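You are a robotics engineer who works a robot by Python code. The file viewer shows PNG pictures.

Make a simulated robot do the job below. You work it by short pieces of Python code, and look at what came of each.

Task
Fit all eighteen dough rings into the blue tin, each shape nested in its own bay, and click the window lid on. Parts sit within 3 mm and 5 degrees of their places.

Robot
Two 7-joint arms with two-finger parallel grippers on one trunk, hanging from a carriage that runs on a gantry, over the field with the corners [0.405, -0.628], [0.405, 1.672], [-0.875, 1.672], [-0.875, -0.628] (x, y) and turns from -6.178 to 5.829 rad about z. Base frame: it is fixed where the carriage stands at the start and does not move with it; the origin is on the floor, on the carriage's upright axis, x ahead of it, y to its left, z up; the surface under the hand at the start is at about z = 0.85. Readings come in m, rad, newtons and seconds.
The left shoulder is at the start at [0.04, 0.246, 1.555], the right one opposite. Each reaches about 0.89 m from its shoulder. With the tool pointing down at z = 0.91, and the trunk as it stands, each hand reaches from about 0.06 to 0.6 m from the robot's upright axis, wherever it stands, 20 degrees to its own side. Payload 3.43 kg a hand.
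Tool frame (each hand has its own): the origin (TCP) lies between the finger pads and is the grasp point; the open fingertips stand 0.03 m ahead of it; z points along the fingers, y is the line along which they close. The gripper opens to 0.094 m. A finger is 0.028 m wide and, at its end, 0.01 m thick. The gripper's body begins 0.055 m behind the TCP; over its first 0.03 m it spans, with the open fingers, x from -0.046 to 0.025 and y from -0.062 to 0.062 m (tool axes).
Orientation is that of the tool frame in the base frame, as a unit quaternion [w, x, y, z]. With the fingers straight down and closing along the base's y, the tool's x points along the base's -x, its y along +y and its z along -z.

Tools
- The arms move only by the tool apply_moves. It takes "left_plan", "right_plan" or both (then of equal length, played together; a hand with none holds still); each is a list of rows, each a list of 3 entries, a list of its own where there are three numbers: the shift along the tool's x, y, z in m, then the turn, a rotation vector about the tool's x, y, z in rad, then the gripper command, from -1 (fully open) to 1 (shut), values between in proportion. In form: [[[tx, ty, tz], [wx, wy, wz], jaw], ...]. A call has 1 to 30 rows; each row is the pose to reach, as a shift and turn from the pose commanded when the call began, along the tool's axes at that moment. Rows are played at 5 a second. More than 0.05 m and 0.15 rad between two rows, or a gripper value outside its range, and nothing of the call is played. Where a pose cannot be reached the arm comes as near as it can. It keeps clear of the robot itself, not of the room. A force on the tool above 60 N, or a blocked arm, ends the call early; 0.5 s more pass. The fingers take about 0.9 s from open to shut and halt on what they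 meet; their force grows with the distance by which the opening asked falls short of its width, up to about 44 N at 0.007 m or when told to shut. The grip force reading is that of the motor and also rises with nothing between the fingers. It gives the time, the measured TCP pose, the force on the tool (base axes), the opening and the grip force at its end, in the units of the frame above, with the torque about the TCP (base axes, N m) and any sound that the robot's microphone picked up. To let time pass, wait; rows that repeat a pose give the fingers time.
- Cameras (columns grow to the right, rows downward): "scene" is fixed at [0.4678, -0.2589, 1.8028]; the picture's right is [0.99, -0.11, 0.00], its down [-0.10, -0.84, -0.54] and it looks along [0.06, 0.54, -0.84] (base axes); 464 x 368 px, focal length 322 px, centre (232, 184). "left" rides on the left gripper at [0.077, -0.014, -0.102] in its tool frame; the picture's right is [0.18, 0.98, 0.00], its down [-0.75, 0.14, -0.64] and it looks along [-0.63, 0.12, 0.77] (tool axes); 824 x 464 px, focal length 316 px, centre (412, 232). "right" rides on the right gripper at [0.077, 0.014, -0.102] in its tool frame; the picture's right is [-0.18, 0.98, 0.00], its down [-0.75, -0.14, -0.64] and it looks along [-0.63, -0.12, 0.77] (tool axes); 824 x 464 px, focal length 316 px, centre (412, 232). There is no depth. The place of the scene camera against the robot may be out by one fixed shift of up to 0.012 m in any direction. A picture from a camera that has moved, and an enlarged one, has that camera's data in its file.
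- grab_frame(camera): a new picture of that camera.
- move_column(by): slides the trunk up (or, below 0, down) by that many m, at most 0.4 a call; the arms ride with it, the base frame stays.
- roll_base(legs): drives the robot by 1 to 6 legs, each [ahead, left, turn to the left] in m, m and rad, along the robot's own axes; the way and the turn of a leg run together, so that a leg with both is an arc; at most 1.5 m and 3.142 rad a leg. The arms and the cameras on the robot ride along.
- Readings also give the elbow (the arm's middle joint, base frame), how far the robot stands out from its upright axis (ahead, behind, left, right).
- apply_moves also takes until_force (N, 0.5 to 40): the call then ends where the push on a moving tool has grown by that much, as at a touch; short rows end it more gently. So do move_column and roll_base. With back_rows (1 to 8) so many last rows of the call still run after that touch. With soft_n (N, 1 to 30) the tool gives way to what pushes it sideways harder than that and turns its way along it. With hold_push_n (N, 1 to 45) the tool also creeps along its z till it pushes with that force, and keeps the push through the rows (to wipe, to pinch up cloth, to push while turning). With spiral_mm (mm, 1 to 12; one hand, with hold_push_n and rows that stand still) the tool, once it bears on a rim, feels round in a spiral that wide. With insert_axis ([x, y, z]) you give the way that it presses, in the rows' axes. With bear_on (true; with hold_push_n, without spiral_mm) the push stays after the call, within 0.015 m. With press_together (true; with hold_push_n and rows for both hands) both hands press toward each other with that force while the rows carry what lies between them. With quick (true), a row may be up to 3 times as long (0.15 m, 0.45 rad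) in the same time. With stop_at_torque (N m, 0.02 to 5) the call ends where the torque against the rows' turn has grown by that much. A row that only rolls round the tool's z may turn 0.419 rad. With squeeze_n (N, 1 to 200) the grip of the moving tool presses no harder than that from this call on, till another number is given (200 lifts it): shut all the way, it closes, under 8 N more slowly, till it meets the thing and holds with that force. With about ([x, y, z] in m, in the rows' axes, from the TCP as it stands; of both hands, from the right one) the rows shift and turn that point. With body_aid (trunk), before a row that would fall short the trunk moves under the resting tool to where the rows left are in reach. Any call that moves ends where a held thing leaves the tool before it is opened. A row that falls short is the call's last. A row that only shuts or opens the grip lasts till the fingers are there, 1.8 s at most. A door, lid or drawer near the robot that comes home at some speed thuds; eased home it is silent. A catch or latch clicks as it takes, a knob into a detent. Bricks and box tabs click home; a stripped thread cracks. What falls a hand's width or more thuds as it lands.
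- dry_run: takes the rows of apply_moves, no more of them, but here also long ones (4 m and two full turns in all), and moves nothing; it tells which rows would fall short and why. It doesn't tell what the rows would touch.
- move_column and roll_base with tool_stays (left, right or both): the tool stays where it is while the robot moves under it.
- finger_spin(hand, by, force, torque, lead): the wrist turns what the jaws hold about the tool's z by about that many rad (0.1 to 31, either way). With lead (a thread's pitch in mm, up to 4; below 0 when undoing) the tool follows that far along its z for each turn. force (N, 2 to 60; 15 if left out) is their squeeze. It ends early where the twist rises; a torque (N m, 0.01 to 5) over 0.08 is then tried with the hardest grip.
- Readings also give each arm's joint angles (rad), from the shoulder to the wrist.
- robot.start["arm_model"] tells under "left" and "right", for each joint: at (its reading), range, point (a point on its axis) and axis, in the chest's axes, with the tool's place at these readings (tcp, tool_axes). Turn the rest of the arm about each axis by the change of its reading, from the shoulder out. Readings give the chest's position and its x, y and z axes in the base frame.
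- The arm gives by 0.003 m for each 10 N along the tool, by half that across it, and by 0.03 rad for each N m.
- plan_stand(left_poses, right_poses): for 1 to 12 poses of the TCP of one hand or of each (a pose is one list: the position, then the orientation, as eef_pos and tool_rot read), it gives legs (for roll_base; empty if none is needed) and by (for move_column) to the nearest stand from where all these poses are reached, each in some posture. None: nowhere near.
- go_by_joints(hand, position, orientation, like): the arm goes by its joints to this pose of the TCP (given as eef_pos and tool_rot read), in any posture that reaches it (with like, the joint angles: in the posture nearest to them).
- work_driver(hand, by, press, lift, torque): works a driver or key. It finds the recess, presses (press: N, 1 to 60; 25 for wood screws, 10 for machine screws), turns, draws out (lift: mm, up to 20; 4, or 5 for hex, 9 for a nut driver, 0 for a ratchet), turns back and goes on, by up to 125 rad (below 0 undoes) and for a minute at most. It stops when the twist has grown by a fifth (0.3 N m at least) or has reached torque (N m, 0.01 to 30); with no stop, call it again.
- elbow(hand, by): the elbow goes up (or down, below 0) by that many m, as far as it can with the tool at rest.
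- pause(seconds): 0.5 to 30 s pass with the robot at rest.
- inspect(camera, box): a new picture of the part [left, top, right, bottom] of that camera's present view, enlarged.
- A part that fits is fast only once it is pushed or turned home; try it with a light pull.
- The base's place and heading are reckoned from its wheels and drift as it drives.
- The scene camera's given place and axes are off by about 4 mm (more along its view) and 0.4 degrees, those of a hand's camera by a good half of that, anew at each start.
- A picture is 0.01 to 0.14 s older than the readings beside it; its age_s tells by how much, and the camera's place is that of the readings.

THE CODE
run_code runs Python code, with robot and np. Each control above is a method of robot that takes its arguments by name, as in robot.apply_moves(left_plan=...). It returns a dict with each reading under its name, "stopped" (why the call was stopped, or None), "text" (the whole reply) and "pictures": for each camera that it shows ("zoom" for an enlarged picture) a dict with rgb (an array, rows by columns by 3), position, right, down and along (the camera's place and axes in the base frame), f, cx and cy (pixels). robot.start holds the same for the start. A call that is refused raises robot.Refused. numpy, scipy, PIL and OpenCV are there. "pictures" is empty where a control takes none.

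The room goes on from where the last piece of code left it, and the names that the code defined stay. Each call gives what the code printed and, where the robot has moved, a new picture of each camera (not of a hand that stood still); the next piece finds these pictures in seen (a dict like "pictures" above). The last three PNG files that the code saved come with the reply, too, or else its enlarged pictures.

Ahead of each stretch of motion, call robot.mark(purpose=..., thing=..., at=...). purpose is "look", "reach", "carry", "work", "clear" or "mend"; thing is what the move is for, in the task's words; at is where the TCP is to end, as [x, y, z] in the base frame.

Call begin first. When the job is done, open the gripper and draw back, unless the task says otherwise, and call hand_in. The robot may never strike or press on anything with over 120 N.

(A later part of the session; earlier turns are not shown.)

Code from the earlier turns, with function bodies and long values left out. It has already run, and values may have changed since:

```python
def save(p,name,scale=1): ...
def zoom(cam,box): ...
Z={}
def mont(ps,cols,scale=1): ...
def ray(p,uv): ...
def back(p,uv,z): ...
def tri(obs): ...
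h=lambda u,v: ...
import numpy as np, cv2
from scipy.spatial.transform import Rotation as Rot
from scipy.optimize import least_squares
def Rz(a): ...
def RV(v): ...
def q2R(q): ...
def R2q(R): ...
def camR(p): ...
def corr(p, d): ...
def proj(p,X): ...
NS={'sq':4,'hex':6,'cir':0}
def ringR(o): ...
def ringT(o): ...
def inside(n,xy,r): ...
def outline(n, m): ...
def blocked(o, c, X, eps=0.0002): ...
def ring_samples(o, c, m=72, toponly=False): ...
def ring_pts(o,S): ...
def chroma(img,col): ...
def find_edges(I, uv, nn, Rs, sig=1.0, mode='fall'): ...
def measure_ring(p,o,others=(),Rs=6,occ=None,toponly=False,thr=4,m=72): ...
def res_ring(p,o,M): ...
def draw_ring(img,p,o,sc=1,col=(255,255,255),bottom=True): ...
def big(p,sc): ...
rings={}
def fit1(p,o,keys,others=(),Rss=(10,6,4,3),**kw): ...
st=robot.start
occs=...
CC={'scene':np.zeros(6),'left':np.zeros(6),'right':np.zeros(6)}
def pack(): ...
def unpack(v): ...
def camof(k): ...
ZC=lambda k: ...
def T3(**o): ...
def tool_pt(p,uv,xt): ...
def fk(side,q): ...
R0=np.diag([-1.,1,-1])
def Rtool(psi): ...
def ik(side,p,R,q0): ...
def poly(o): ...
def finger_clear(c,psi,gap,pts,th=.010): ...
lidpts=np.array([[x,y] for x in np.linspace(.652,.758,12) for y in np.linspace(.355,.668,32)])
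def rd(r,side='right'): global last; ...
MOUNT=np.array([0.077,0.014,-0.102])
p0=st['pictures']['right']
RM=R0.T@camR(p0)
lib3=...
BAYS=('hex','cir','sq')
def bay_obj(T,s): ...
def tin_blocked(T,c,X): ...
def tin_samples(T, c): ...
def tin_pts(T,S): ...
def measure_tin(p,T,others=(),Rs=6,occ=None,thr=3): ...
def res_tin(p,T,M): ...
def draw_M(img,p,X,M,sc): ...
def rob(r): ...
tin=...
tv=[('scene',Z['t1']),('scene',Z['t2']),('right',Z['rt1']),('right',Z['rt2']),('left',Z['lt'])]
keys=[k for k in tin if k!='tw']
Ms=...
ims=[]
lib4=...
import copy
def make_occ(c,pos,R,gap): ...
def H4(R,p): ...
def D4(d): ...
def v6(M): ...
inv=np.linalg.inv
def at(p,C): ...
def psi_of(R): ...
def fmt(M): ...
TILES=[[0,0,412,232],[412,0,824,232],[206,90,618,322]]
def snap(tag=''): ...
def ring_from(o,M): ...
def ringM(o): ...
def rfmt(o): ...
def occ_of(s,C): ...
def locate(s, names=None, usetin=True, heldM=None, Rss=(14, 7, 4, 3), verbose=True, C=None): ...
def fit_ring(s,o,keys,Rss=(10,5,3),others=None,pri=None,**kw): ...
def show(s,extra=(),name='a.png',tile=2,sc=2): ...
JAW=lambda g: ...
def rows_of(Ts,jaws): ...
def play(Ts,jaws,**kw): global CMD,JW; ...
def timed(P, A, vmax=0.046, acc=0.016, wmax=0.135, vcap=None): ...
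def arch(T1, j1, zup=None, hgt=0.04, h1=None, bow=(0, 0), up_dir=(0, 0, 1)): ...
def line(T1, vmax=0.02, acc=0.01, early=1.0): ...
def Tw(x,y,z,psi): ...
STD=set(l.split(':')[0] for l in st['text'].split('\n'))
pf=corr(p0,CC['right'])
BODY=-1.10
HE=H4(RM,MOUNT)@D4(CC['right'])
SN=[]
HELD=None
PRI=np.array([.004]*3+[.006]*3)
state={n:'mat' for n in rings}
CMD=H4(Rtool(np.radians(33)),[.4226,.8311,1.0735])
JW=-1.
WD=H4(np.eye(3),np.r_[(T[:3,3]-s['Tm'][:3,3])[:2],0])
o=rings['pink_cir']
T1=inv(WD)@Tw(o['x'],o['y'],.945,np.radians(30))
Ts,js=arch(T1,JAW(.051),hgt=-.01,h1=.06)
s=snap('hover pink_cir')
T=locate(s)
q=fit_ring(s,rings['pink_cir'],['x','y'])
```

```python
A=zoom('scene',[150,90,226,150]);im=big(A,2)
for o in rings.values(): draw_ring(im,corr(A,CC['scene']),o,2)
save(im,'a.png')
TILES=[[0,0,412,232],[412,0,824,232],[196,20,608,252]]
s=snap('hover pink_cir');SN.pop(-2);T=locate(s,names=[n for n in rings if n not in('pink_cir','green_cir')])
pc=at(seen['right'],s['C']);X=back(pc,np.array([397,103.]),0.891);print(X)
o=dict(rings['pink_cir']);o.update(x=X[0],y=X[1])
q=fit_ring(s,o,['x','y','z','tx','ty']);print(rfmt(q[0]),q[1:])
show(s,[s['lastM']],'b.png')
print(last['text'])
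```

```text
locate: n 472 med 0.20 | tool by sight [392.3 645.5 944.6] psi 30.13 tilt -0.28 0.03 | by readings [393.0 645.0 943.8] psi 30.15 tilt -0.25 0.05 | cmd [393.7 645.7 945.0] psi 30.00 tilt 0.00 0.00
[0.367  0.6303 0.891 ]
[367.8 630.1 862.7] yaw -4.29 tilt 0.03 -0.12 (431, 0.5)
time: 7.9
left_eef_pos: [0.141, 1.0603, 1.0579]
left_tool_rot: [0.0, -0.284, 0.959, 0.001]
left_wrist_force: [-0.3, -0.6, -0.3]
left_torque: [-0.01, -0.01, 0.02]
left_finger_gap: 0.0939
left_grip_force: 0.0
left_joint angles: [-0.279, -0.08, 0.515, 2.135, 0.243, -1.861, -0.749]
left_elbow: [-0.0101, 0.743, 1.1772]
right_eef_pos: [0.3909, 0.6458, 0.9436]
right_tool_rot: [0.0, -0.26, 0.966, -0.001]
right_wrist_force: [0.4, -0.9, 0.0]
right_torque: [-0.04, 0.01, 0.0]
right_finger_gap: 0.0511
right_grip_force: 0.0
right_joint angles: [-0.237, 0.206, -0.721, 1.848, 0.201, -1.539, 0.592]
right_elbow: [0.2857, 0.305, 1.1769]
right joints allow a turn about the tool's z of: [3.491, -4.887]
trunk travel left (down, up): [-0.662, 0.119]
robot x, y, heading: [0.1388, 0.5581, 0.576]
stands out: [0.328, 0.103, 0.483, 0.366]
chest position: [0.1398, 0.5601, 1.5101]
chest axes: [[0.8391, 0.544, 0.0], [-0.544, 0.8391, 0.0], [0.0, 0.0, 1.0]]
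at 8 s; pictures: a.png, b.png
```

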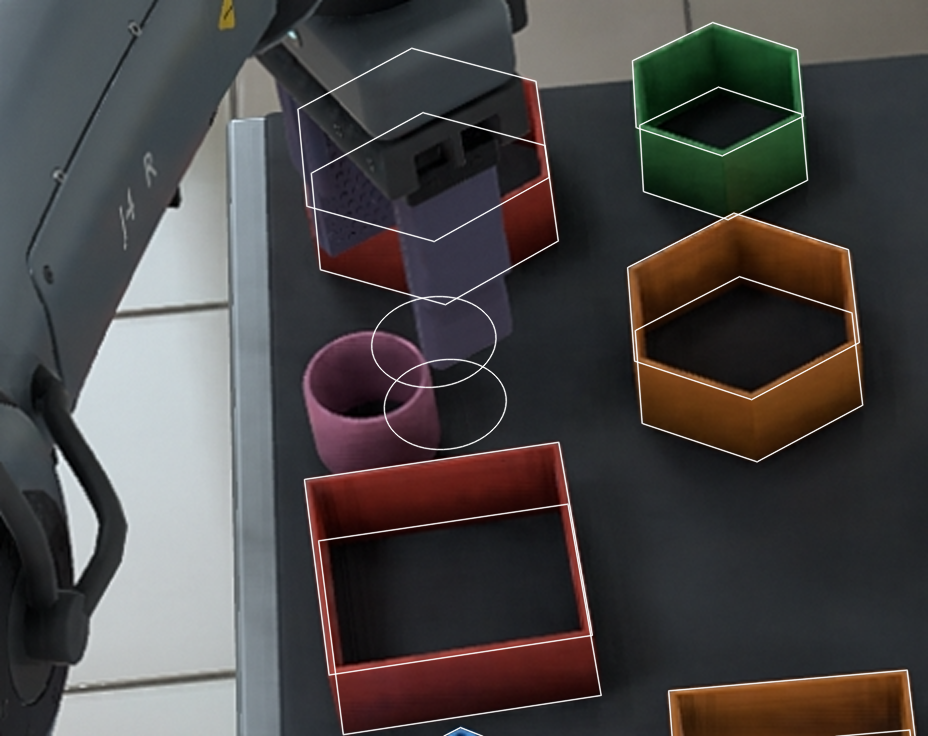

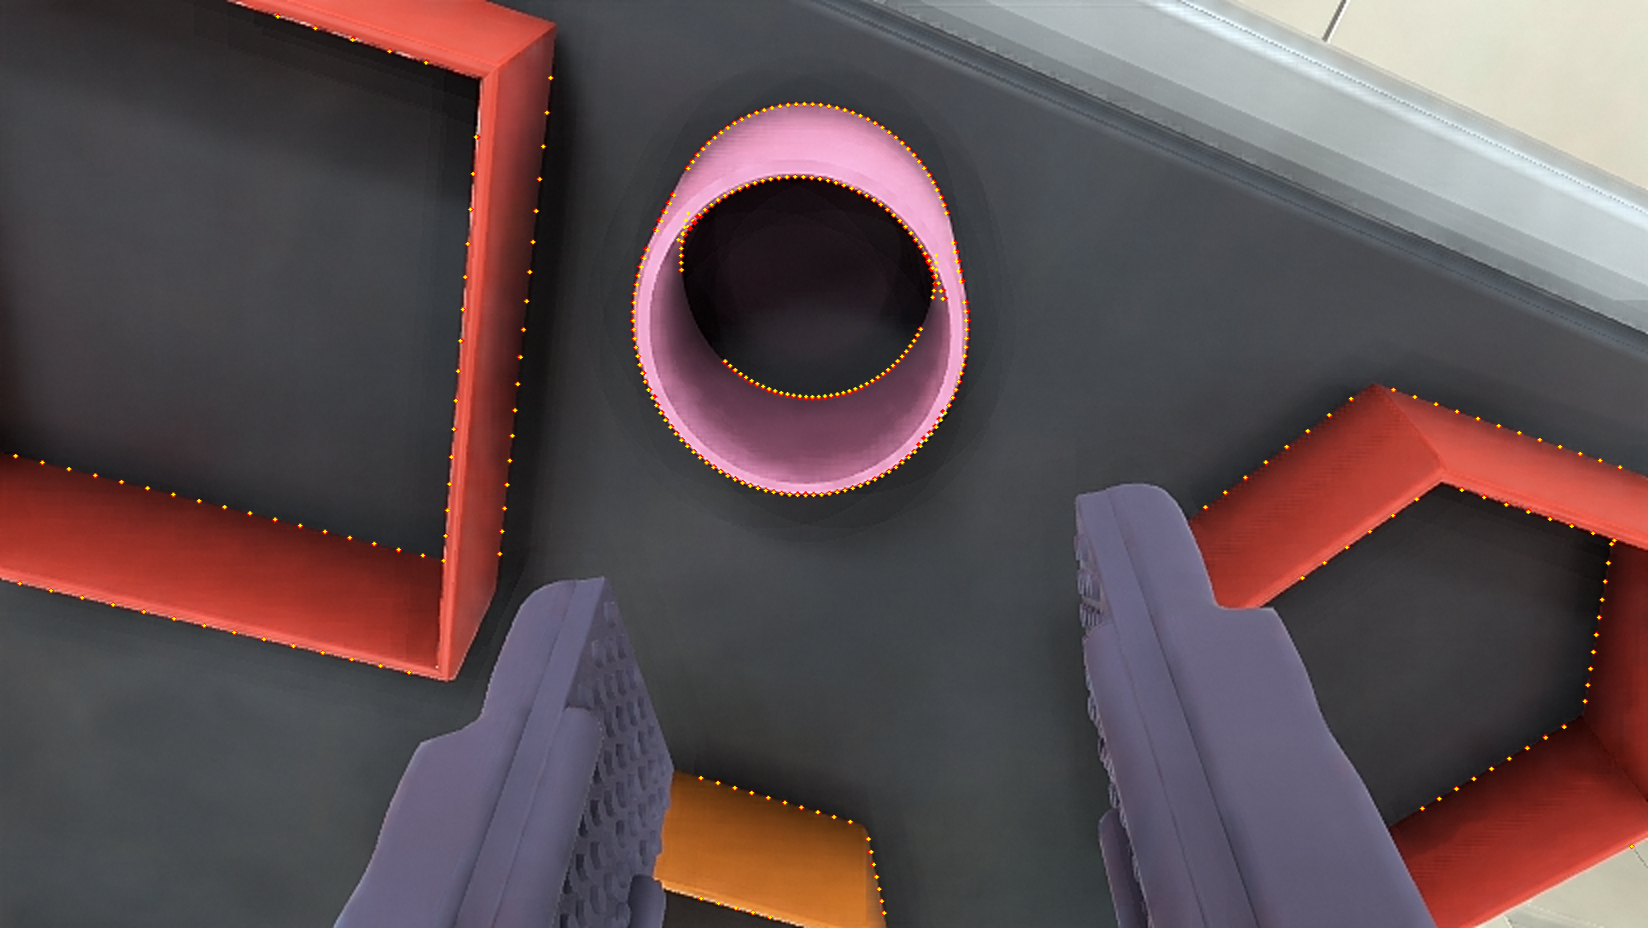

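```python
o=rings['pink_cir'];o.update(x=q[0]['x'],y=q[0]['y'])
def clear_at(n,psi,gap):
    pts=np.vstack([poly(q) for m,q in rings.items() if m!=n and state[m]=='mat']+[lidpts])
    return round(1000*finger_clear(np.array([rings[n]['x'],rings[n]['y']]),psi,gap,pts),1)
print([(a,clear_at('pink_cir',np.radians(a),.051)) for a in(0,15,30,45,60)])
GD=.014   # how far the fingertips go below the ring's top
def goal(s,Tdes):
    # the command that brings the tool from where it is seen to Tdes
    return CMD@inv(s['T'])@Tdes
psi=np.radians(48)
Td=Tw(o['x'],o['y'],o['z']+o['H']+.03-GD,psi);T1=goal(s,Td)
Tm=T1@D4(np.array([0,0,-.022,0,0,0]))
Ts=line(Tm,vmax=.016)
robot.mark(purpose='reach',thing='pink round dough ring',at=[float(a) for a in T1[:3,3]])
play(Ts,[JW]*len(Ts))
s=snap('low pink_cir');T=locate(s,names=[n for n in rings if n not in('pink_cir','green_cir')])
q=fit_ring(s,o,['x','y']);print(rfmt(q[0]),q[1:],clear_at('pink_cir',psi,.051))
```

```text
[(0, np.float64(0.3)), (15, np.float64(-0.1)), (30, np.float64(-0.2)), (45, np.float64(1.5)), (60, np.float64(5.7))]
 t 9.2 [367.5 630.5 928.4] psi 47.54 tilt 0.14 -0.31 err [ 0.2 -0.5 -0.9] F [0.5, 0.1, 0.4] gap 0.0511 grip 0.1 ["right joints allow a turn about the tool's z of: [3.142, -6.109]"]
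 locate: n 246 med 0.40 | tool by sight [368.3 630.1 929.6] psi 47.63 tilt 0.07 -0.09 | by readings [368.9 629.5 928.5] psi 47.72 tilt 0.13 -0.20 | cmd [369.2 630.4 929.3] psi 47.86 tilt 0.28 -0.03
[367.9 630.2 862.5] yaw -4.29 tilt 0.00 0.00 (347, 0.41) 3.1
at 9 s; pictures: scene, right, 066_zoom.png, 067_zoom.png, 068_zoom.png
```

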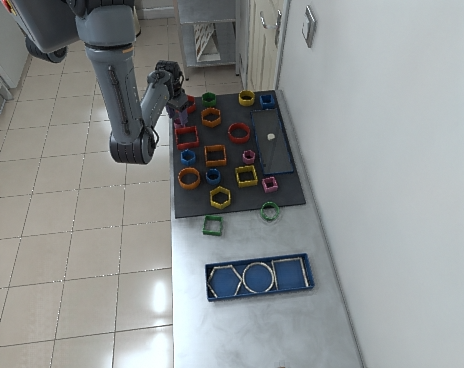

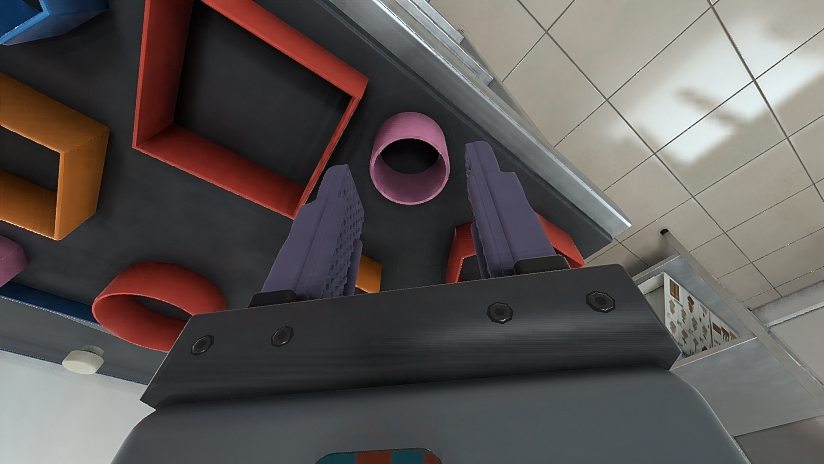

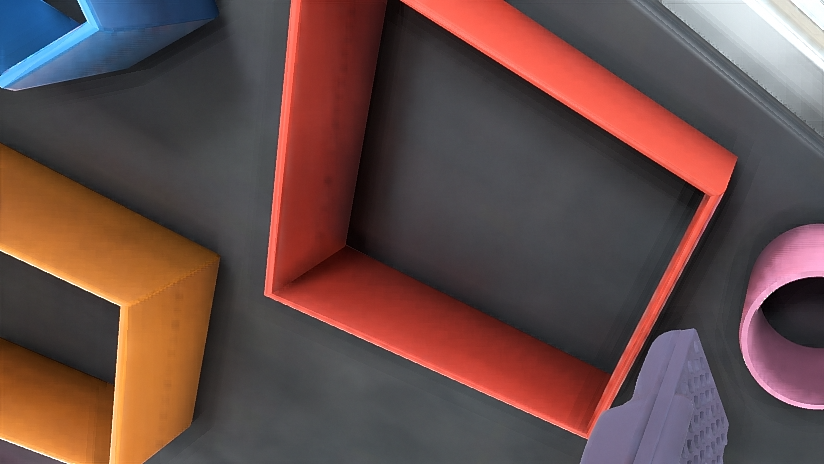

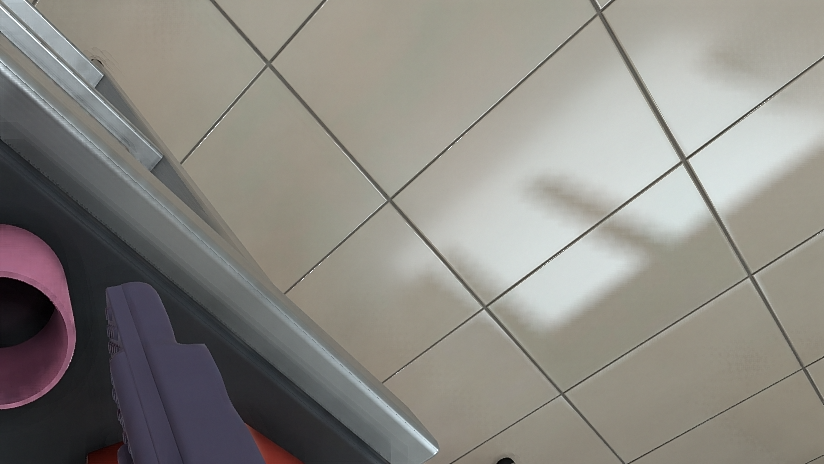

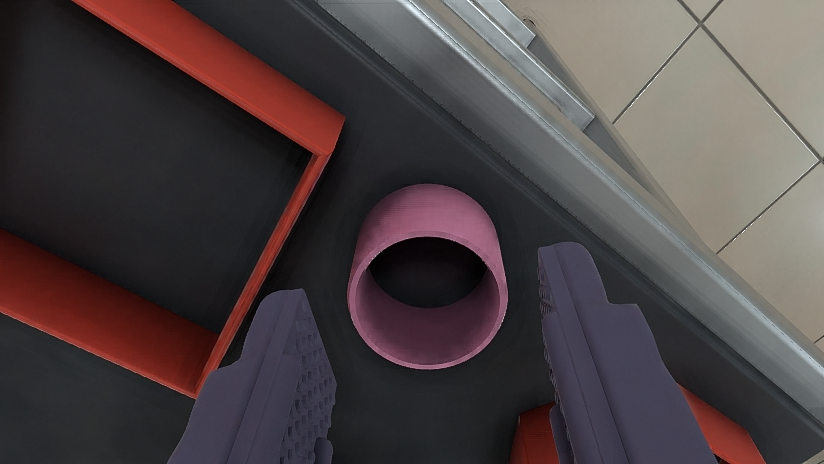

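```python
HE=H4(np.eye(3),[0,-.0007,0])@HE;s['T']=s['C']@inv(HE)
psi=np.radians(60);Td=Tw(o['x'],o['y'],o['z']+o['H']+.03-GD,psi);T1=goal(s,Td)
Ts=line(T1,vmax=.012,early=.4)
play(Ts,[JAW(.0475)]*len(Ts),until_force=6)
s=snap('at pink_cir');T=locate(s,names=[n for n in rings if n not in('pink_cir','green_cir')])
q=fit_ring(s,o,['x','y']);print(rfmt(q[0]),q[1:]);rel=inv(s['T'])@ringM(q[0]);print('ring in tool',rel[:3,3]*1000)
if np.hypot(*rel[:2,3])<.003 and not last['stopped']:
    play([CMD.copy()],[1.],squeeze_n=15)
    s=snap('grip pink_cir');T=locate(s,names=[n for n in rings if n not in('pink_cir','green_cir')])
    q=fit_ring(s,o,['x','y','z','tx','ty']);print(rfmt(q[0]),q[1:]);rel=inv(s['T'])@ringM(q[0]);print('ring in tool',rel[:3,3]*1000,np.degrees(rel[:3,2]))
show(s,[s['lastM']])
```

```text
t 10.5 [367.2 629.7 906.1] psi 60.26 tilt 0.12 -0.20 err [-0.1 -0.9 -0.6] F [0.4, 0.6, 0.1] gap 0.0474 grip 0.1 ["right joints allow a turn about the tool's z of: [2.793, -5.76]"]
 locate: n 202 med 0.28 | tool by sight [367.7 630.5 906.9] psi 60.16 tilt 0.01 0.10 | by readings [368.7 629.1 906.8] psi 60.30 tilt 0.20 -0.12 | cmd [369.3 630.0 906.7] psi 60.24 tilt 0.21 0.06
[367.9 630.4 862.5] yaw -4.29 tilt 0.00 0.00 (315, 0.35)
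ring in tool [-0.0298 -0.3653 44.4019]
 t 11.7 [367.2 629.9 906.2] psi 60.26 tilt 0.12 -0.20 err [-0.1 -0.7 -0.5] F [1.0, 0.4, -0.3] gap 0.0396 grip 12.6 ['left_mean force: [0.06, -0.22, -0.15]', 'right_mean force: [0.13, 0.13, -0.01]', "right joints allow a turn about the tool's z of: [2.793, -5.76]"]
 locate: n 201 med 0.34 | tool by sight [367.7 630.7 907.0] psi 60.15 tilt 0.04 0.11 | by readings [368.7 629.3 906.9] psi 60.30 tilt 0.24 -0.13 | cmd [369.3 630.0 906.7] psi 60.24 tilt 0.21 0.06
[367.1 630.7 863.0] yaw -4.29 tilt 0.34 0.09 (215, 0.17)
ring in tool [ 0.2767  0.4324 43.9931] [  0.2686  -0.1353 -57.295 ]
at 12 s; pictures: scene, right, a.png
```

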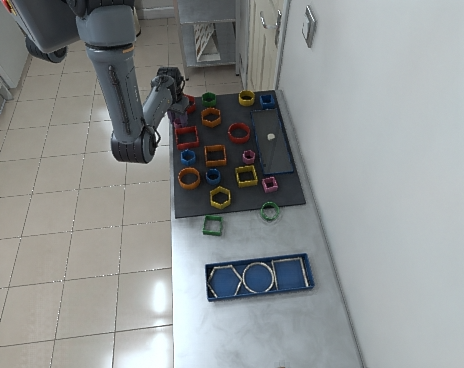

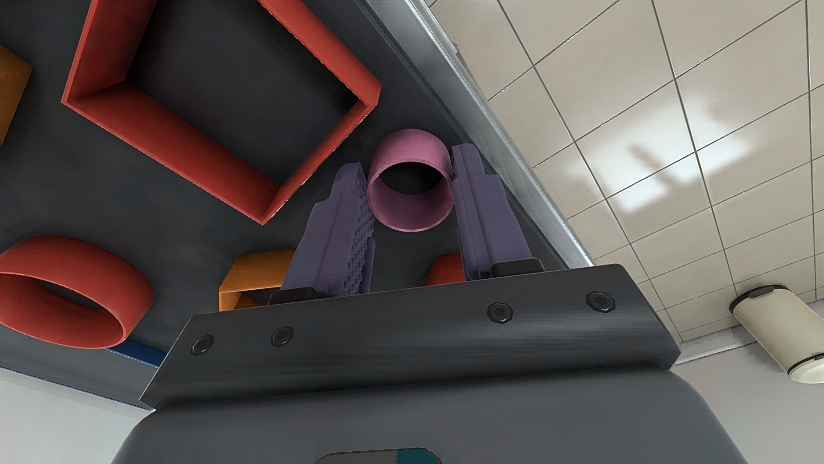

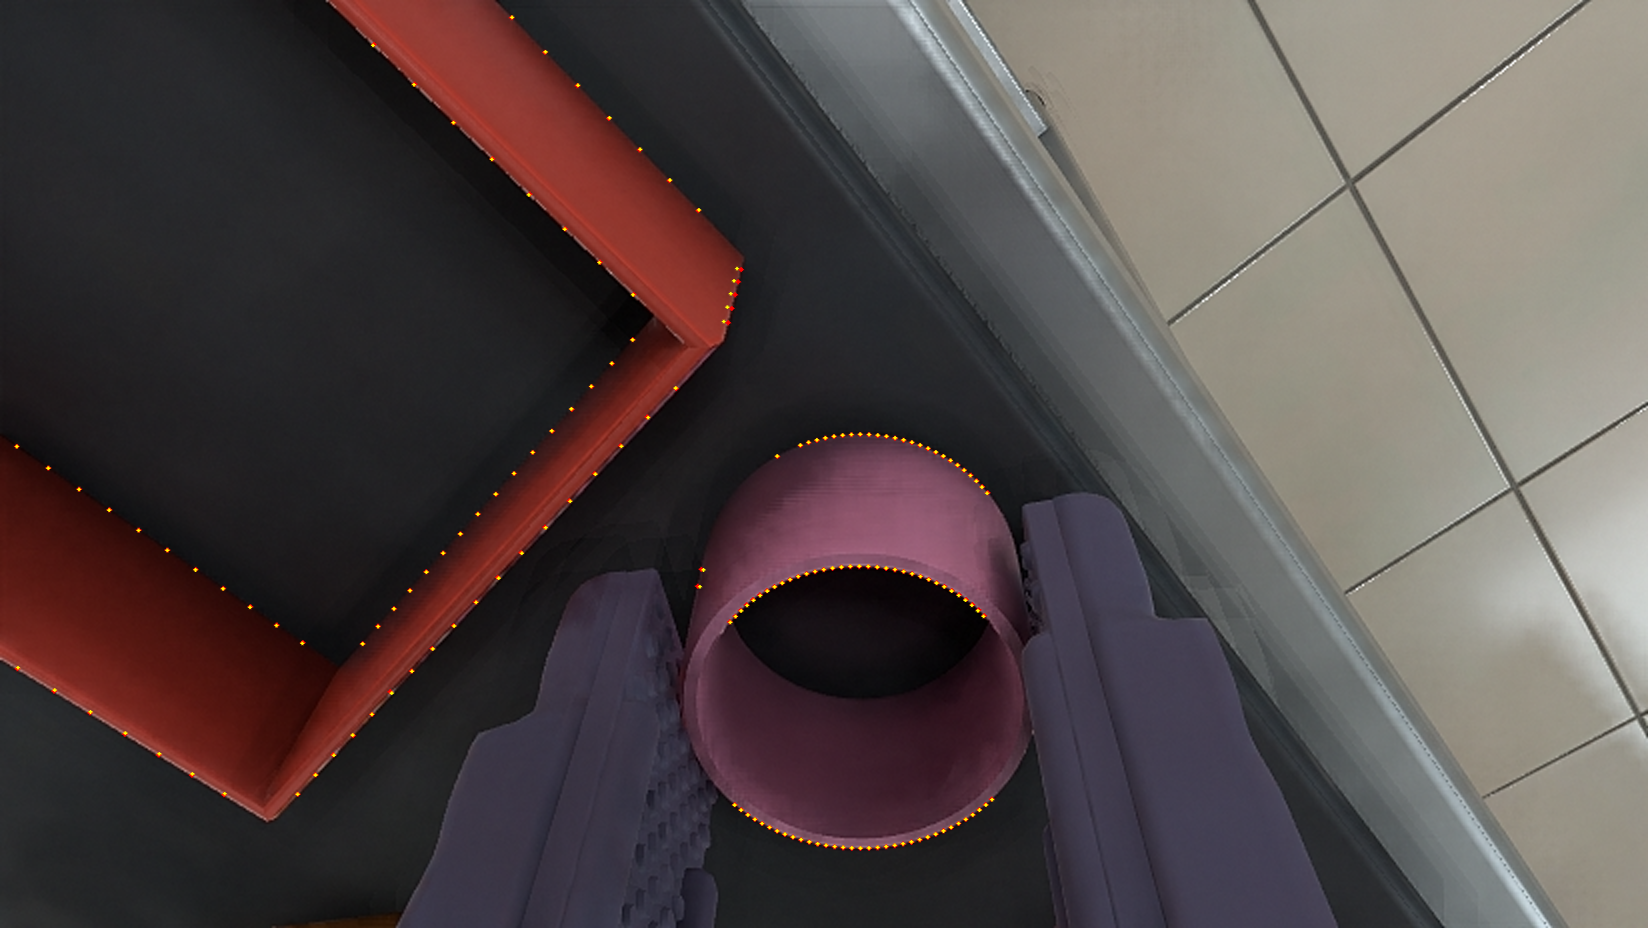

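```python
HELD='pink_cir';state[HELD]='held';REL=rel.copy()
def bay_target(shape,psi,zbot,rel):
    # tool pose (level) that has the held ring's bottom centre over the bay's centre at height zbot
    b=bay_obj(tin,shape);R=Rtool(psi);return H4(R,np.array([b['x'],b['y'],zbot])-R@rel[:3,3])
T1=inv(WD)@bay_target('cir',0,.899,REL)
Ts,js=arch(T1,1.,zup=.945,hgt=.04,h1=.05);print(len(Ts))
d=robot.dry_run(right_plan=rows_of(Ts,js));print(d['text'],d.keys())
if 'every row is in reach' in d['text']:
    robot.mark(purpose='carry',thing='pink round dough ring',at=[float(T1[0,3]),float(T1[1,3]),.903])
    play(Ts,js)
    s=snap('over cir');T=locate(s,heldM=REL)
    q=fit_ring(s,ring_from(rings[HELD],s['T']@REL),['x','y','z','tx','ty']);print(rfmt(q[0]),q[1:]);rel=inv(s['T'])@ringM(q[0]);print('ring in tool',rel[:3,3]*1000,np.degrees(rel[:3,2]))
    print(rfmt(bay_obj(tin,'cir')))
    show(s,[s['lastM']])
```

```text
19
every row is in reach dict_keys(['stopped', 'text', 'every row is in reach', 'pictures'])
 t 18.2 [572.0 3.8 943.3] psi -0.11 tilt -0.23 -0.23 err [-1.3 -0.6  0.3] F [1.0, 0.1, -0.1] gap 0.0396 grip 12.1 ["right joints allow a turn about the tool's z of: [0.873, -5.061]"]
 locate: n 182 med 0.08 | tool by sight [571.9 3.1 943.8] psi -0.11 tilt -0.20 -0.20 | by readings [574.0 2.7 943.7] psi -0.10 tilt -0.19 -0.19 | cmd [575.2 3.8 943.0] psi 0.00 tilt 0.00 -0.00
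[571.7 3.4 899.7] yaw -64.54 tilt -0.09 -0.15 (293, 0.29)
ring in tool [ 0.406   0.4031 44.0507] [ -0.0476  -0.1071 -57.2957]
[574.9 4.2 859.8] yaw -0.43 tilt 0.00 0.00
at 18 s; pictures: scene, right, a.png
```

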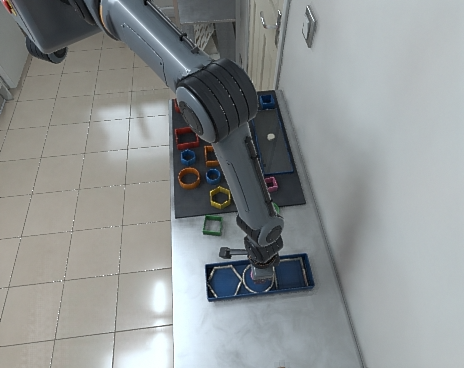

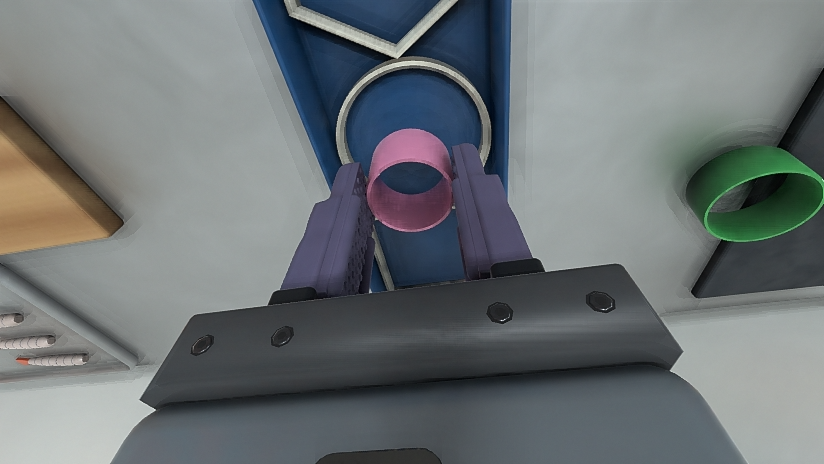

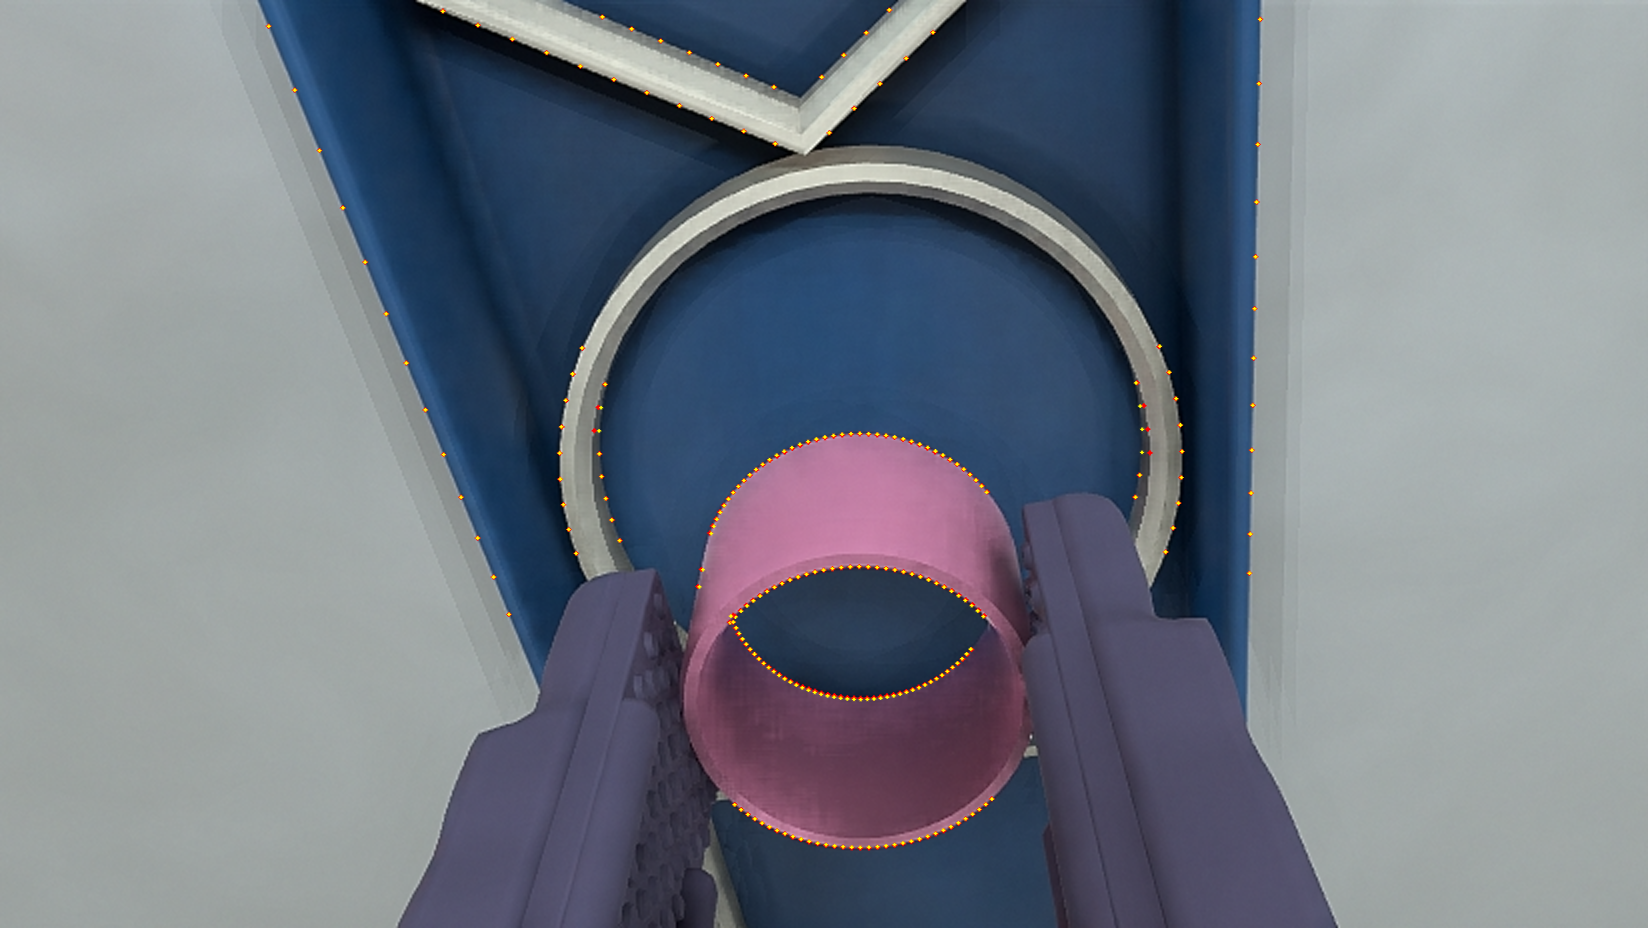

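```python
print(last['right_joint angles'],last['right_elbow'],last['chest position'])
REL=rel.copy()
T1=goal(s,bay_target('cir',0,tin['zf']+.002,REL))
Ts=line(T1,vmax=.016,early=.4)
play(Ts,[1.]*len(Ts))
s=snap('low cir');T=locate(s,heldM=REL)
q=fit_ring(s,ring_from(rings[HELD],s['T']@REL),['x','y','z','tx','ty']);print(rfmt(q[0]),q[1:]);rel=inv(s['T'])@ringM(q[0]);print('ring in tool',rel[:3,3]*1000,np.degrees(rel[:3,2]))
show(s,[s['lastM']])
```

```text
[0.143, 1.567, -1.648, 1.328, -0.066, 0.234, 2.131] [0.4921, 0.0923, 1.475] [0.1404, 0.56, 1.5084]
 t 20.2 [576.0 4.9 906.1] psi -0.11 tilt 0.00 0.23 err [-0.6 -0.3  1.1] F [0.4, 1.1, -0.2] gap 0.0396 grip 12.4 ["right joints allow a turn about the tool's z of: [0.873, -5.236]"]
 locate: n 171 med 0.10 | tool by sight [576.2 4.3 906.0] psi -0.06 tilt -0.08 0.09 | by readings [578.1 3.8 906.4] psi -0.07 tilt -0.10 0.07 | cmd [578.5 4.6 905.0] psi 0.11 tilt 0.20 0.20
[575.8 4.7 861.9] yaw -64.50 tilt 0.04 0.17 (276, 0.28)
ring in tool [ 0.3576  0.4076 44.1434] [ -0.0726  -0.1288 -57.2956]
at 20 s; pictures: scene, right, a.png
```

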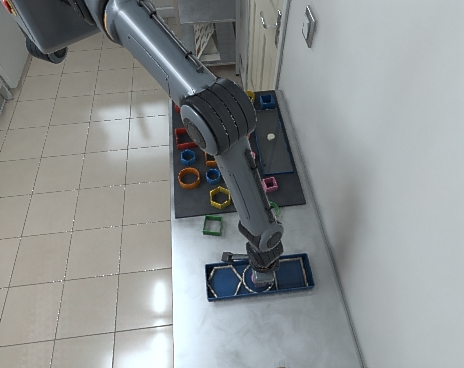

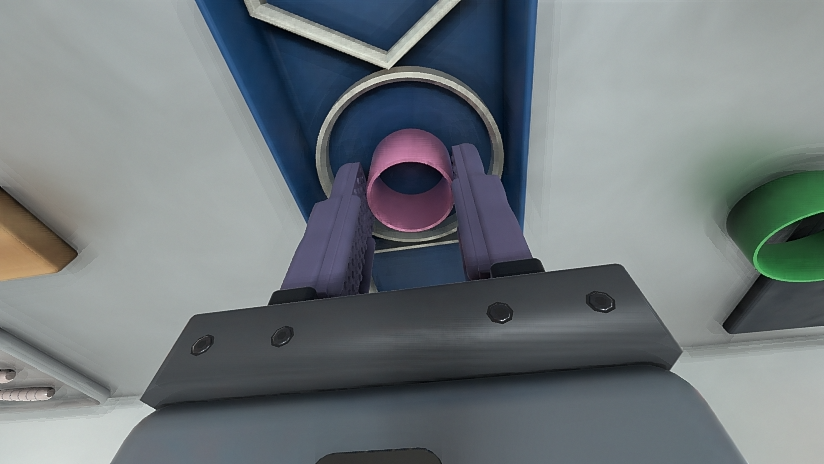

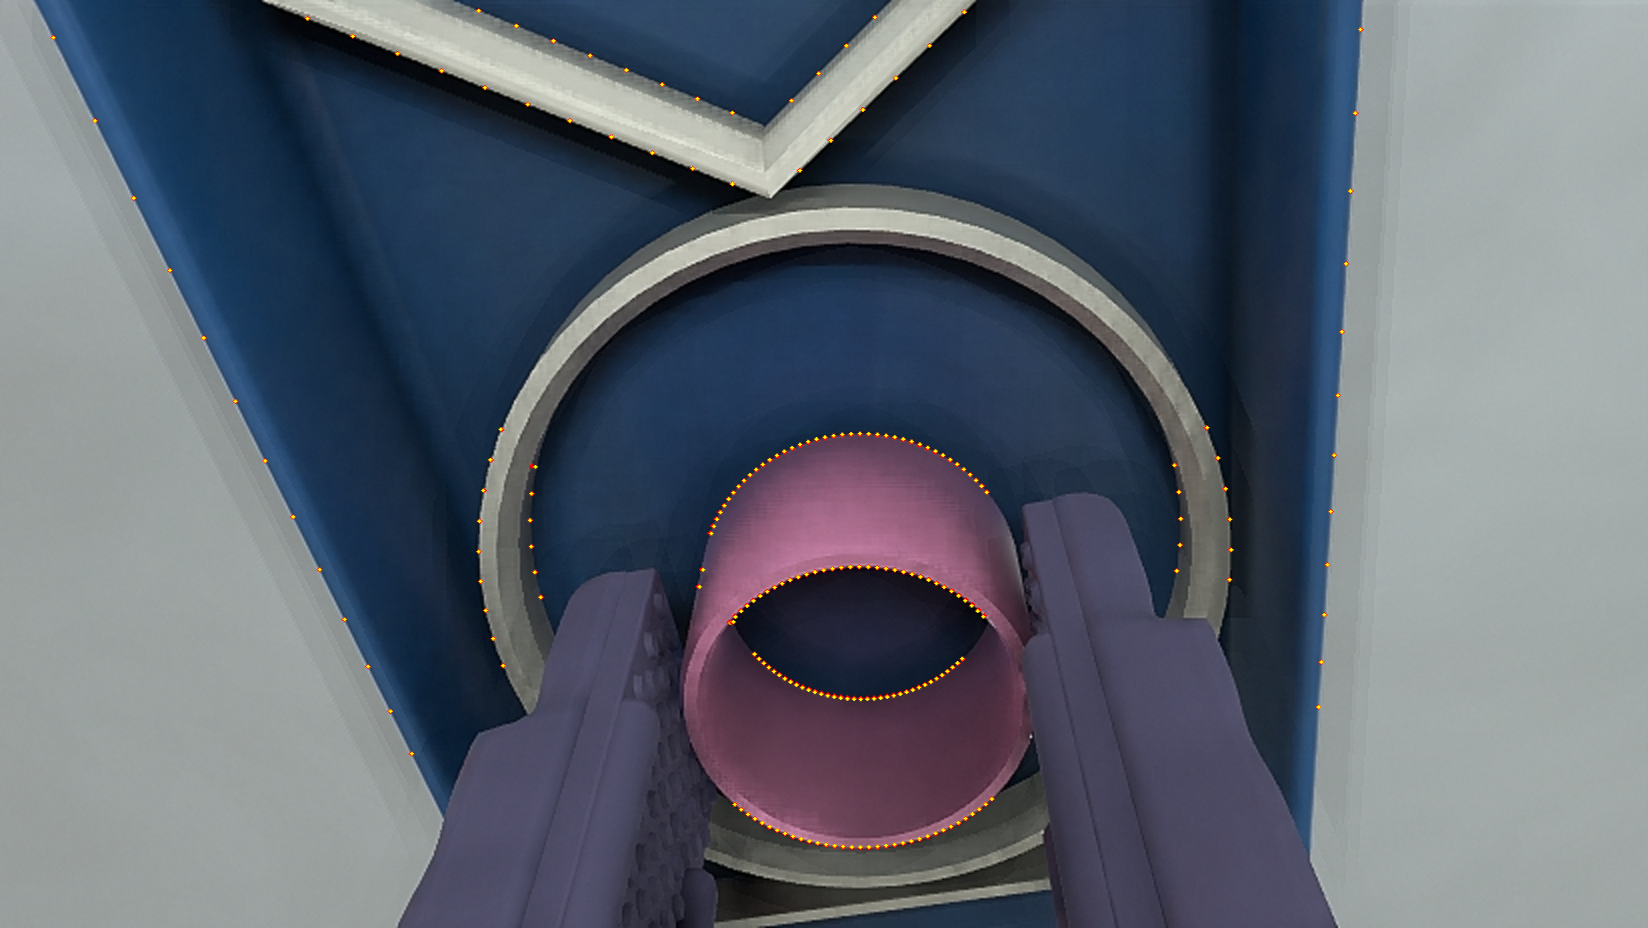

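```python
T1=goal(s,bay_target('cir',0,tin['zf']-.007,REL));d=inv(CMD)@T1;t=d[:3,3]
Ts=[CMD@D4(np.r_[t[:2]*min(1,(i+1)/2)*.8,t[2]*(i+1)/9,0,0,0]) for i in range(9)]
C_before=CMD.copy()
r=play(Ts,[1.]*len(Ts),until_force=2.5)
s=snap('touch cir');T=locate(s,heldM=REL)
q=fit_ring(s,ring_from(rings[HELD],s['T']@REL),['x','y','z','tx','ty']);print(rfmt(q[0]),q[1:]);rel=inv(s['T'])@ringM(q[0]);print('ring in tool',rel[:3,3]*1000,np.degrees(rel[:3,2]))
show(s,[s['lastM']])
```

```text
STOPPED time: 21.5
left_eef_pos: [0.141, 1.0603, 1.0579]
left_tool_rot: [0.0, -0.284, 0.959, 0.001]
left_wrist_force: [-0.1, 0.3, -0.4]
left_torque: [-0.01, -0.02, -0.06]
left_finger_gap: 0.0939
left_grip_force: 0.2
left_joint angles: [-0.279, -0.079, 0.515, 2.138, 0.243, -1.866, -0.747]
left_elbow: [-0.007, 0.7415, 1.1745]
right_eef_pos: [0.5758, 0.0041, 0.9041]
right_tool_rot: [0.0, 0.0, 1.0, 0.003]
right_wrist_force: [-0.5, 0.7, -0.3]
right_torque: [0.01, 0.05, -0.04]
right_finger_gap: 0.0396
right_grip_force: 12.4
right_joint angles: [0.122, 1.44, -1.641, 1.171, -0.056, 0.276, 2.142]
right_elbow: [0.492, 0.0985, 1.4366]
right joints allow a turn about the tool's z of: [0.873, -5.236]
trunk travel left (down, up): [-0.662, 0.119]
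robot x, y, heading: [0.1388, 0.5581, 0.576]
stands out: [0.328, 0.103, 0.483, 0.758]
chest position: [0.1405, 0.56, 1.5083]
chest axes: [[0.8391, 0.544, 0.0], [-0.544, 0.8391, 0.0], [0.0, 0.0, 1.0]]
stopped in row 4 (right hand): the force on the tool changed by as much as was asked; the commanded pose now lies on the row's line, as far along as the tool got
 t 21.5 [575.8 4.1 904.1] psi 0.00 tilt 0.34 0.00 err [0. 0. 0.] F [-0.5, 0.7, -0.3] gap 0.0396 grip 12.4 
 locate: n 170 med 0.08 | tool by sight [574.5 3.3 904.7] psi -0.08 tilt 0.28 0.15 | by readings [577.5 3.2 904.3] psi -0.06 tilt 0.29 0.25 | cmd [577.7 3.5 904.1] psi 0.00 tilt 0.34 0.00
[574.1 3.8 860.7] yaw -64.52 tilt 0.18 -0.11 (271, 0.28)
ring in tool [ 0.2627  0.3247 44.0442] [  0.2663   0.0996 -57.2951]
at 21 s; pictures: scene, a.png
```

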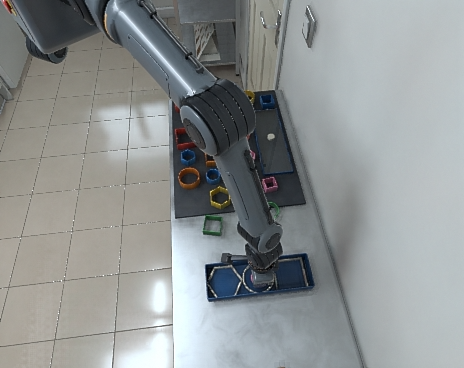

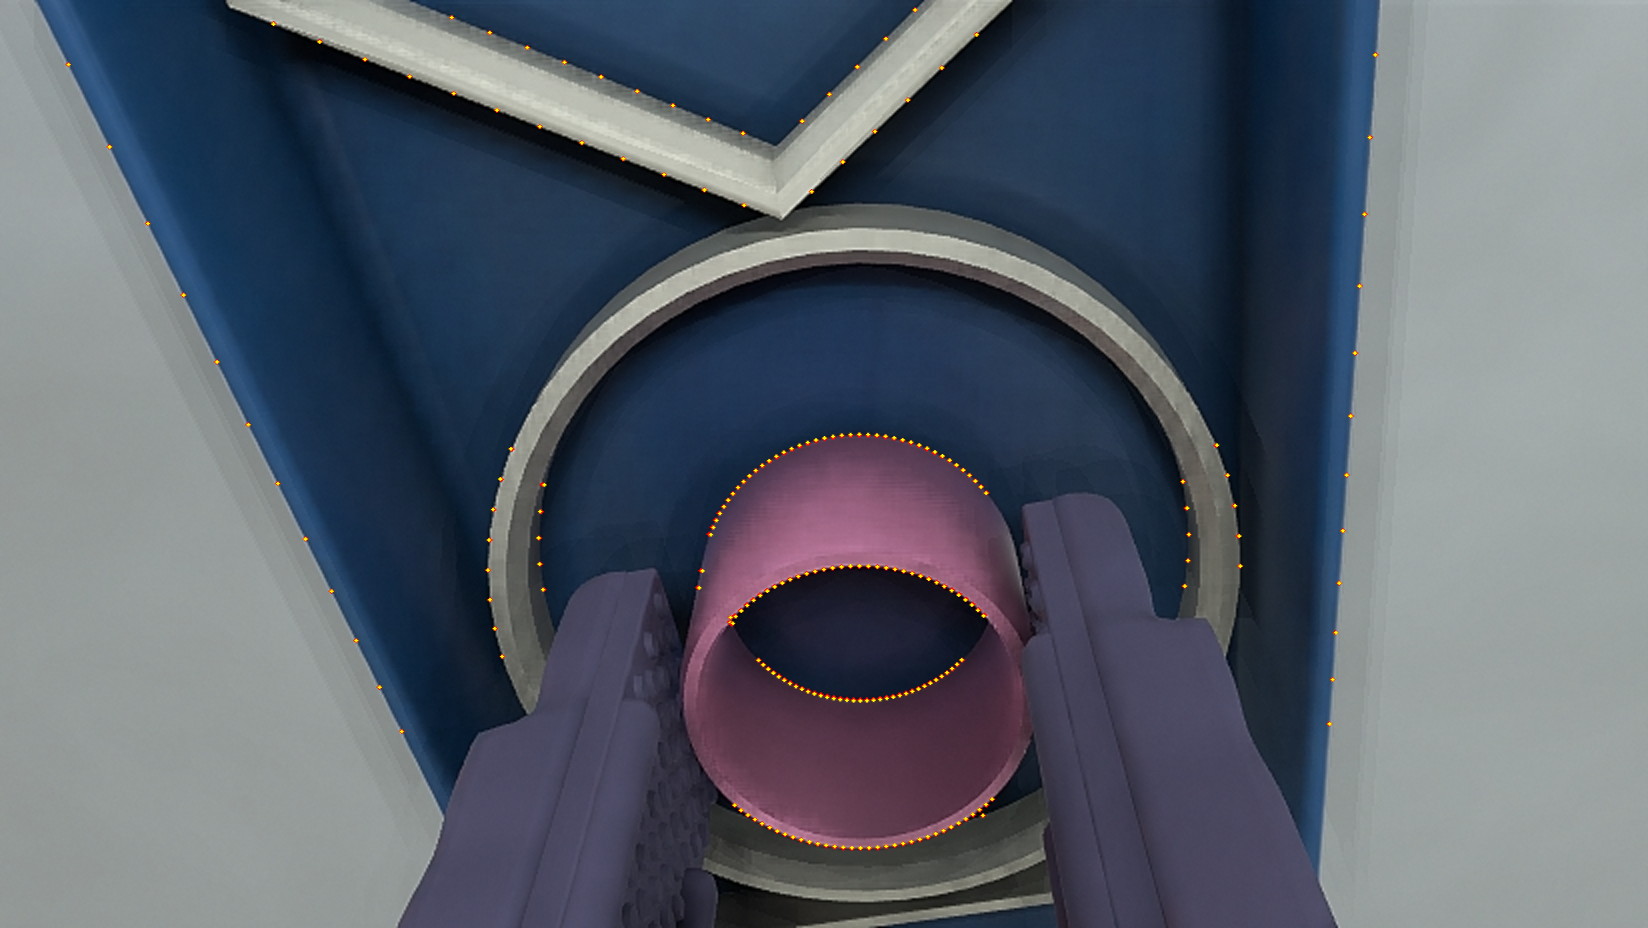

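```python
lib5=r'''
import re
def play(Ts,jaws,**kw):
    global CMD,JW
    r=robot.apply_moves(right_plan=rows_of(Ts,jaws),**kw);p,R=rd(r);JW=jaws[-1]
    if r['stopped']:
        print('STOPPED',r['stopped'])
        m=re.search(r'stopped in row (\d+)',r['text']);k=int(m.group(1)) if m else len(Ts)
        path=[CMD]+list(Ts[:k]);best=None
        for A,B in zip(path[:-1],path[1:]):
            for u in np.linspace(0,1,21):
                M=A@D4(v6(inv(A)@B)*u);e=np.linalg.norm((M[:3,3]-p)*[.3,.3,1])
                if best is None or e<best[0]: best=(e,M)
        CMD=best[1];JW=jaws[k-1]
    else: CMD=Ts[-1].copy()
    extra=[l for l in r['text'].split('\n') if l.split(':')[0] not in STD and not l.startswith(('right joints allow','left_mean','stopped'))]
    print(' t %.1f'%r['time'],fmt(H4(R,p)),'err',np.round((p-CMD[:3,3])*1000,1),'F',r['right_wrist_force'],'gap %.4f'%r['right_finger_gap'],'grip',r['right_grip_force'],'q',np.round(r['right_joint angles'],1).tolist(),extra)
    return r
WORD={'hex':'hexagonal','sq':'square','cir':'round'}
def word(n): return '%s %s dough ring'%(rings[n]['col'],WORD[rings[n]['shape']])
def fl(v): return [round(float(a),4) for a in v]
def go(Ts,js,**kw):
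    d=robot.dry_run(right_plan=rows_of(Ts,js))
    assert 'every row is in reach' in d['text'],d['text']
    r=play(Ts,js,**kw);assert not r['stopped'];return r
def wd_at(p):
    # shift from the command's frame to the model's, from the looks nearest to p
    D=[(np.linalg.norm(s['T'][:2,3]-p[:2]),s['T'][:3,3]-s['cmd'][:3,3]) for s in SN if 'T' in s and s.get('good',True)]
    w=np.array([1/(d+.04)**3 for d,_ in D]);return (w@np.array([v for _,v in D]))/w.sum()
def to_cmd(T):
    T=T.copy();T[:3,3]-=wd_at(T[:3,3]);return T
def grip_pose(o,psi): return Tw(o['x'],o['y'],o['z']+o['H']+.03-GD,psi)
def flat_psi(o,psi):
    if o['shape']=='cir': return psi
    st_=2*np.pi/NS[o['shape']];a=o['yaw']+np.pi/2
    return a+np.round((psi-a)/st_)*st_
def reach(n,psi_deg,extra=.011,zup=.935,hover=.026):
    global PSI,TGT
    o=rings[n];PSI=flat_psi(o,np.radians(psi_deg));TGT=n;Tg=grip_pose(o,PSI)
    print('reach',n,'psi %.1f'%np.degrees(PSI),'clear',clear_at(n,PSI,o['D']+extra))
    T1=to_cmd(Tg);T1[2,3]+=hover
    Ts,js=arch(T1,JAW(o['D']+extra),zup=zup,hgt=.03,h1=.045)
    robot.mark(purpose='reach',thing=word(n),at=fl(to_cmd(Tg)[:3,3]))
    go(Ts,js);return look_pick()
def look_pick(Rss=(10,5,3)):
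    n=TGT;o=rings[n];s=snap('hover '+n)
    locate(s,names=[m for m in rings if state[m]=='mat' and m!='green_cir'],usetin=False)
    q,k,med=fit_ring(s,o,['x','y']+(['yaw'] if o['shape']!='cir' else []),Rss=Rss)
    print(' ',n,rfmt(q),k,med,'moved',np.round((ringT(q)-ringT(o))*1000,1));s['q']=q;s['ok']=k>100 and med<.6
    show(s,[s['lastM']]);return s
def held_fit(s,rel):
    o=rings[HELD];q,k,med=fit_ring(s,ring_from(o,s['T']@rel),['x','y','z','tx','ty']+(['yaw'] if o['shape']!='cir' else []),Rss=(8,4,3))
    r=inv(s['T'])@ringM(q);print('  held',rfmt(q),k,med,'in tool',np.round(r[:3,3]*1000,2),'lean',np.round(np.degrees(r[:2,2]),2))
    s['q']=q;s['ok']=k>100 and med<.6;return r
def grasp(s):
    global HELD,REL,PSI
    n=TGT;assert s['ok'];o=rings[n];o.update(s['q']);PSI=flat_psi(o,PSI)
    Ts=line(goal(s,grip_pose(o,PSI)),vmax=.012,early=.4)
    r=play(Ts,[JW]*len(Ts),until_force=6);assert not r['stopped']
    s=look_pick(Rss=(6,3));assert s['ok'];o.update(s['q']);rel=inv(s['T'])@ringM(o);print('  in tool',np.round(rel[:3,3]*1000,1))
    assert np.hypot(*rel[:2,3])<.003
    r=play([CMD.copy()],[1.],squeeze_n=15);assert abs(r['right_finger_gap']-o['D'])<.003
    HELD=n;state[n]='held';C=s['C'];s=snap('grip '+n);s['good']=False;rel[1,3]=.0004
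    locate(s,heldM=rel,usetin=False,C=C,Rss=(6,3),verbose=False)
    REL=held_fit(s,rel);show(s,[s['lastM']]);return s
def place_pose(psi,zbot,rel,off=(0,0),dyaw=0,level=False):
    # tool pose that has the held ring upright over its bay, lined up with it
    o=rings[HELD];b=bay_obj(tin,o['shape']);q=ring_from(o,H4(Rtool(psi),[0,0,0])@rel)
    if o['shape']!='cir':
        st_=2*np.pi/NS[o['shape']];q['yaw']=b['yaw']+dyaw+np.round((q['yaw']-b['yaw'])/st_)*st_
    q.update(x=b['x']+off[0],y=b['y']+off[1],z=zbot)
    if not level: q.update(tx=0,ty=0)
    return ringM(q)@inv(rel)
def look_place(tag='over'):
    global REL
    s=snap(tag+' '+HELD);locate(s,heldM=REL,names=[]);REL=held_fit(s,REL)
    b=bay_obj(tin,rings[HELD]['shape']);q=s['q'];st_=2*np.pi/max(NS[q['shape']],1)
    s['off']=np.array([q['x']-b['x'],q['y']-b['y']])
    print('  off bay',np.round(s['off']*1000,2),'yaw %.2f'%(np.degrees((q['yaw']-b['yaw']+st_/2)%st_-st_/2) if q['shape']!='cir' else 0))
    show(s,[s['lastM']]);return s
def carry(psi_deg,zbot=.899,off=(0,0),bow=(0,0),zup=.945):
    global PSI
    PSI=np.radians(psi_deg);T1=to_cmd(place_pose(PSI,zbot,REL,off))
    Ts,js=arch(T1,1.,zup=zup,hgt=.04,h1=.05,bow=bow)
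    robot.mark(purpose='carry',thing=word(HELD),at=fl(to_cmd(place_pose(PSI,ZF,REL))[:3,3]))
    go(Ts,js);return look_place()
def release(extra=.007):
    global HELD
    n=HELD;o=rings[n];prev=SN[-1]
    robot.mark(purpose='clear',thing=word(n),at=fl(CMD[:3,3]+[0,0,.03]))
    play([CMD.copy()],[JAW(o['D']+extra)])
    s=snap('let go '+n);s['good']=False;locate(s,heldM=REL,names=[],C=prev.get('C'),verbose=False,Rss=(8,4,3))
    q=ring_from(o,s['T']@REL);q.update(tx=0,ty=0,z=ZF);HELD=None;state[n]='tin'
    q,k,med=fit_ring(s,q,['x','y','z']+(['yaw'] if o['shape']!='cir' else []),Rss=(5,3));o.update(q)
    b=bay_obj(tin,o['shape']);st_=2*np.pi/max(NS[q['shape']],1)
    print('  placed',n,rfmt(o),k,med,'off',np.round((ringT(o)-ringT(b))*1000,2),'yaw %.2f'%(np.degrees((q['yaw']-b['yaw']+st_/2)%st_-st_/2) if q['shape']!='cir' else 0))
    show(s,[s['lastM']],'b.png');return s
'''
open('lib5.py','w').write(lib5);exec(lib5)
CMD=Ts[1].copy();CMD[2,3]=.9035;SN[-1]['cmd']=CMD.copy();ZF=.860
for x in SN[:3]: x['T']=x['C']@inv(HE)
s=release(.011)
s=reach('pink_hex',10)
```

```text
t 22.9 [574.9 3.3 903.3] psi 0.00 tilt 0.34 0.11 err [-1.  -1.5 -0.2] F [-0.7, 0.4, 0.1] gap 0.0505 grip 0.1 q [0.1, 1.4, -1.6, 1.2, -0.1, 0.3, 2.1] ['right_mean force: [0.07, -0.06, 0.02]']
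  placed pink_cir [574.2 4.0 860.5] yaw -64.51 tilt 0.00 0.00 377 0.43 off [-0.72 -0.27  0.72] yaw 0.00
reach pink_hex psi 10.3 clear 10.8
 t 26.1 [610.5 435.1 933.4] psi 10.33 tilt -0.22 -0.13 err [-0.5 -0.2  0.7] F [-0.1, 0.3, -0.6] gap 0.0505 grip 0.1 q [0.6, 1.1, -1.3, 1.7, -0.9, -0.5, 2.4] []
 locate: n 750 med 0.37 | tool by sight [610.7 434.8 933.5] psi 10.38 tilt -0.10 0.23 | by readings [612.5 434.7 933.8] psi 10.35 tilt -0.16 0.08 | cmd [612.9 434.7 932.7] psi 10.34 tilt -0.00 -0.00
  pink_hex [611.2 435.0 862.5] yaw 40.58 tilt 0.00 0.00 418 0.21 moved [0.  0.1 0. ]
at 26 s; pictures: scene, right, b.png, a.png
```

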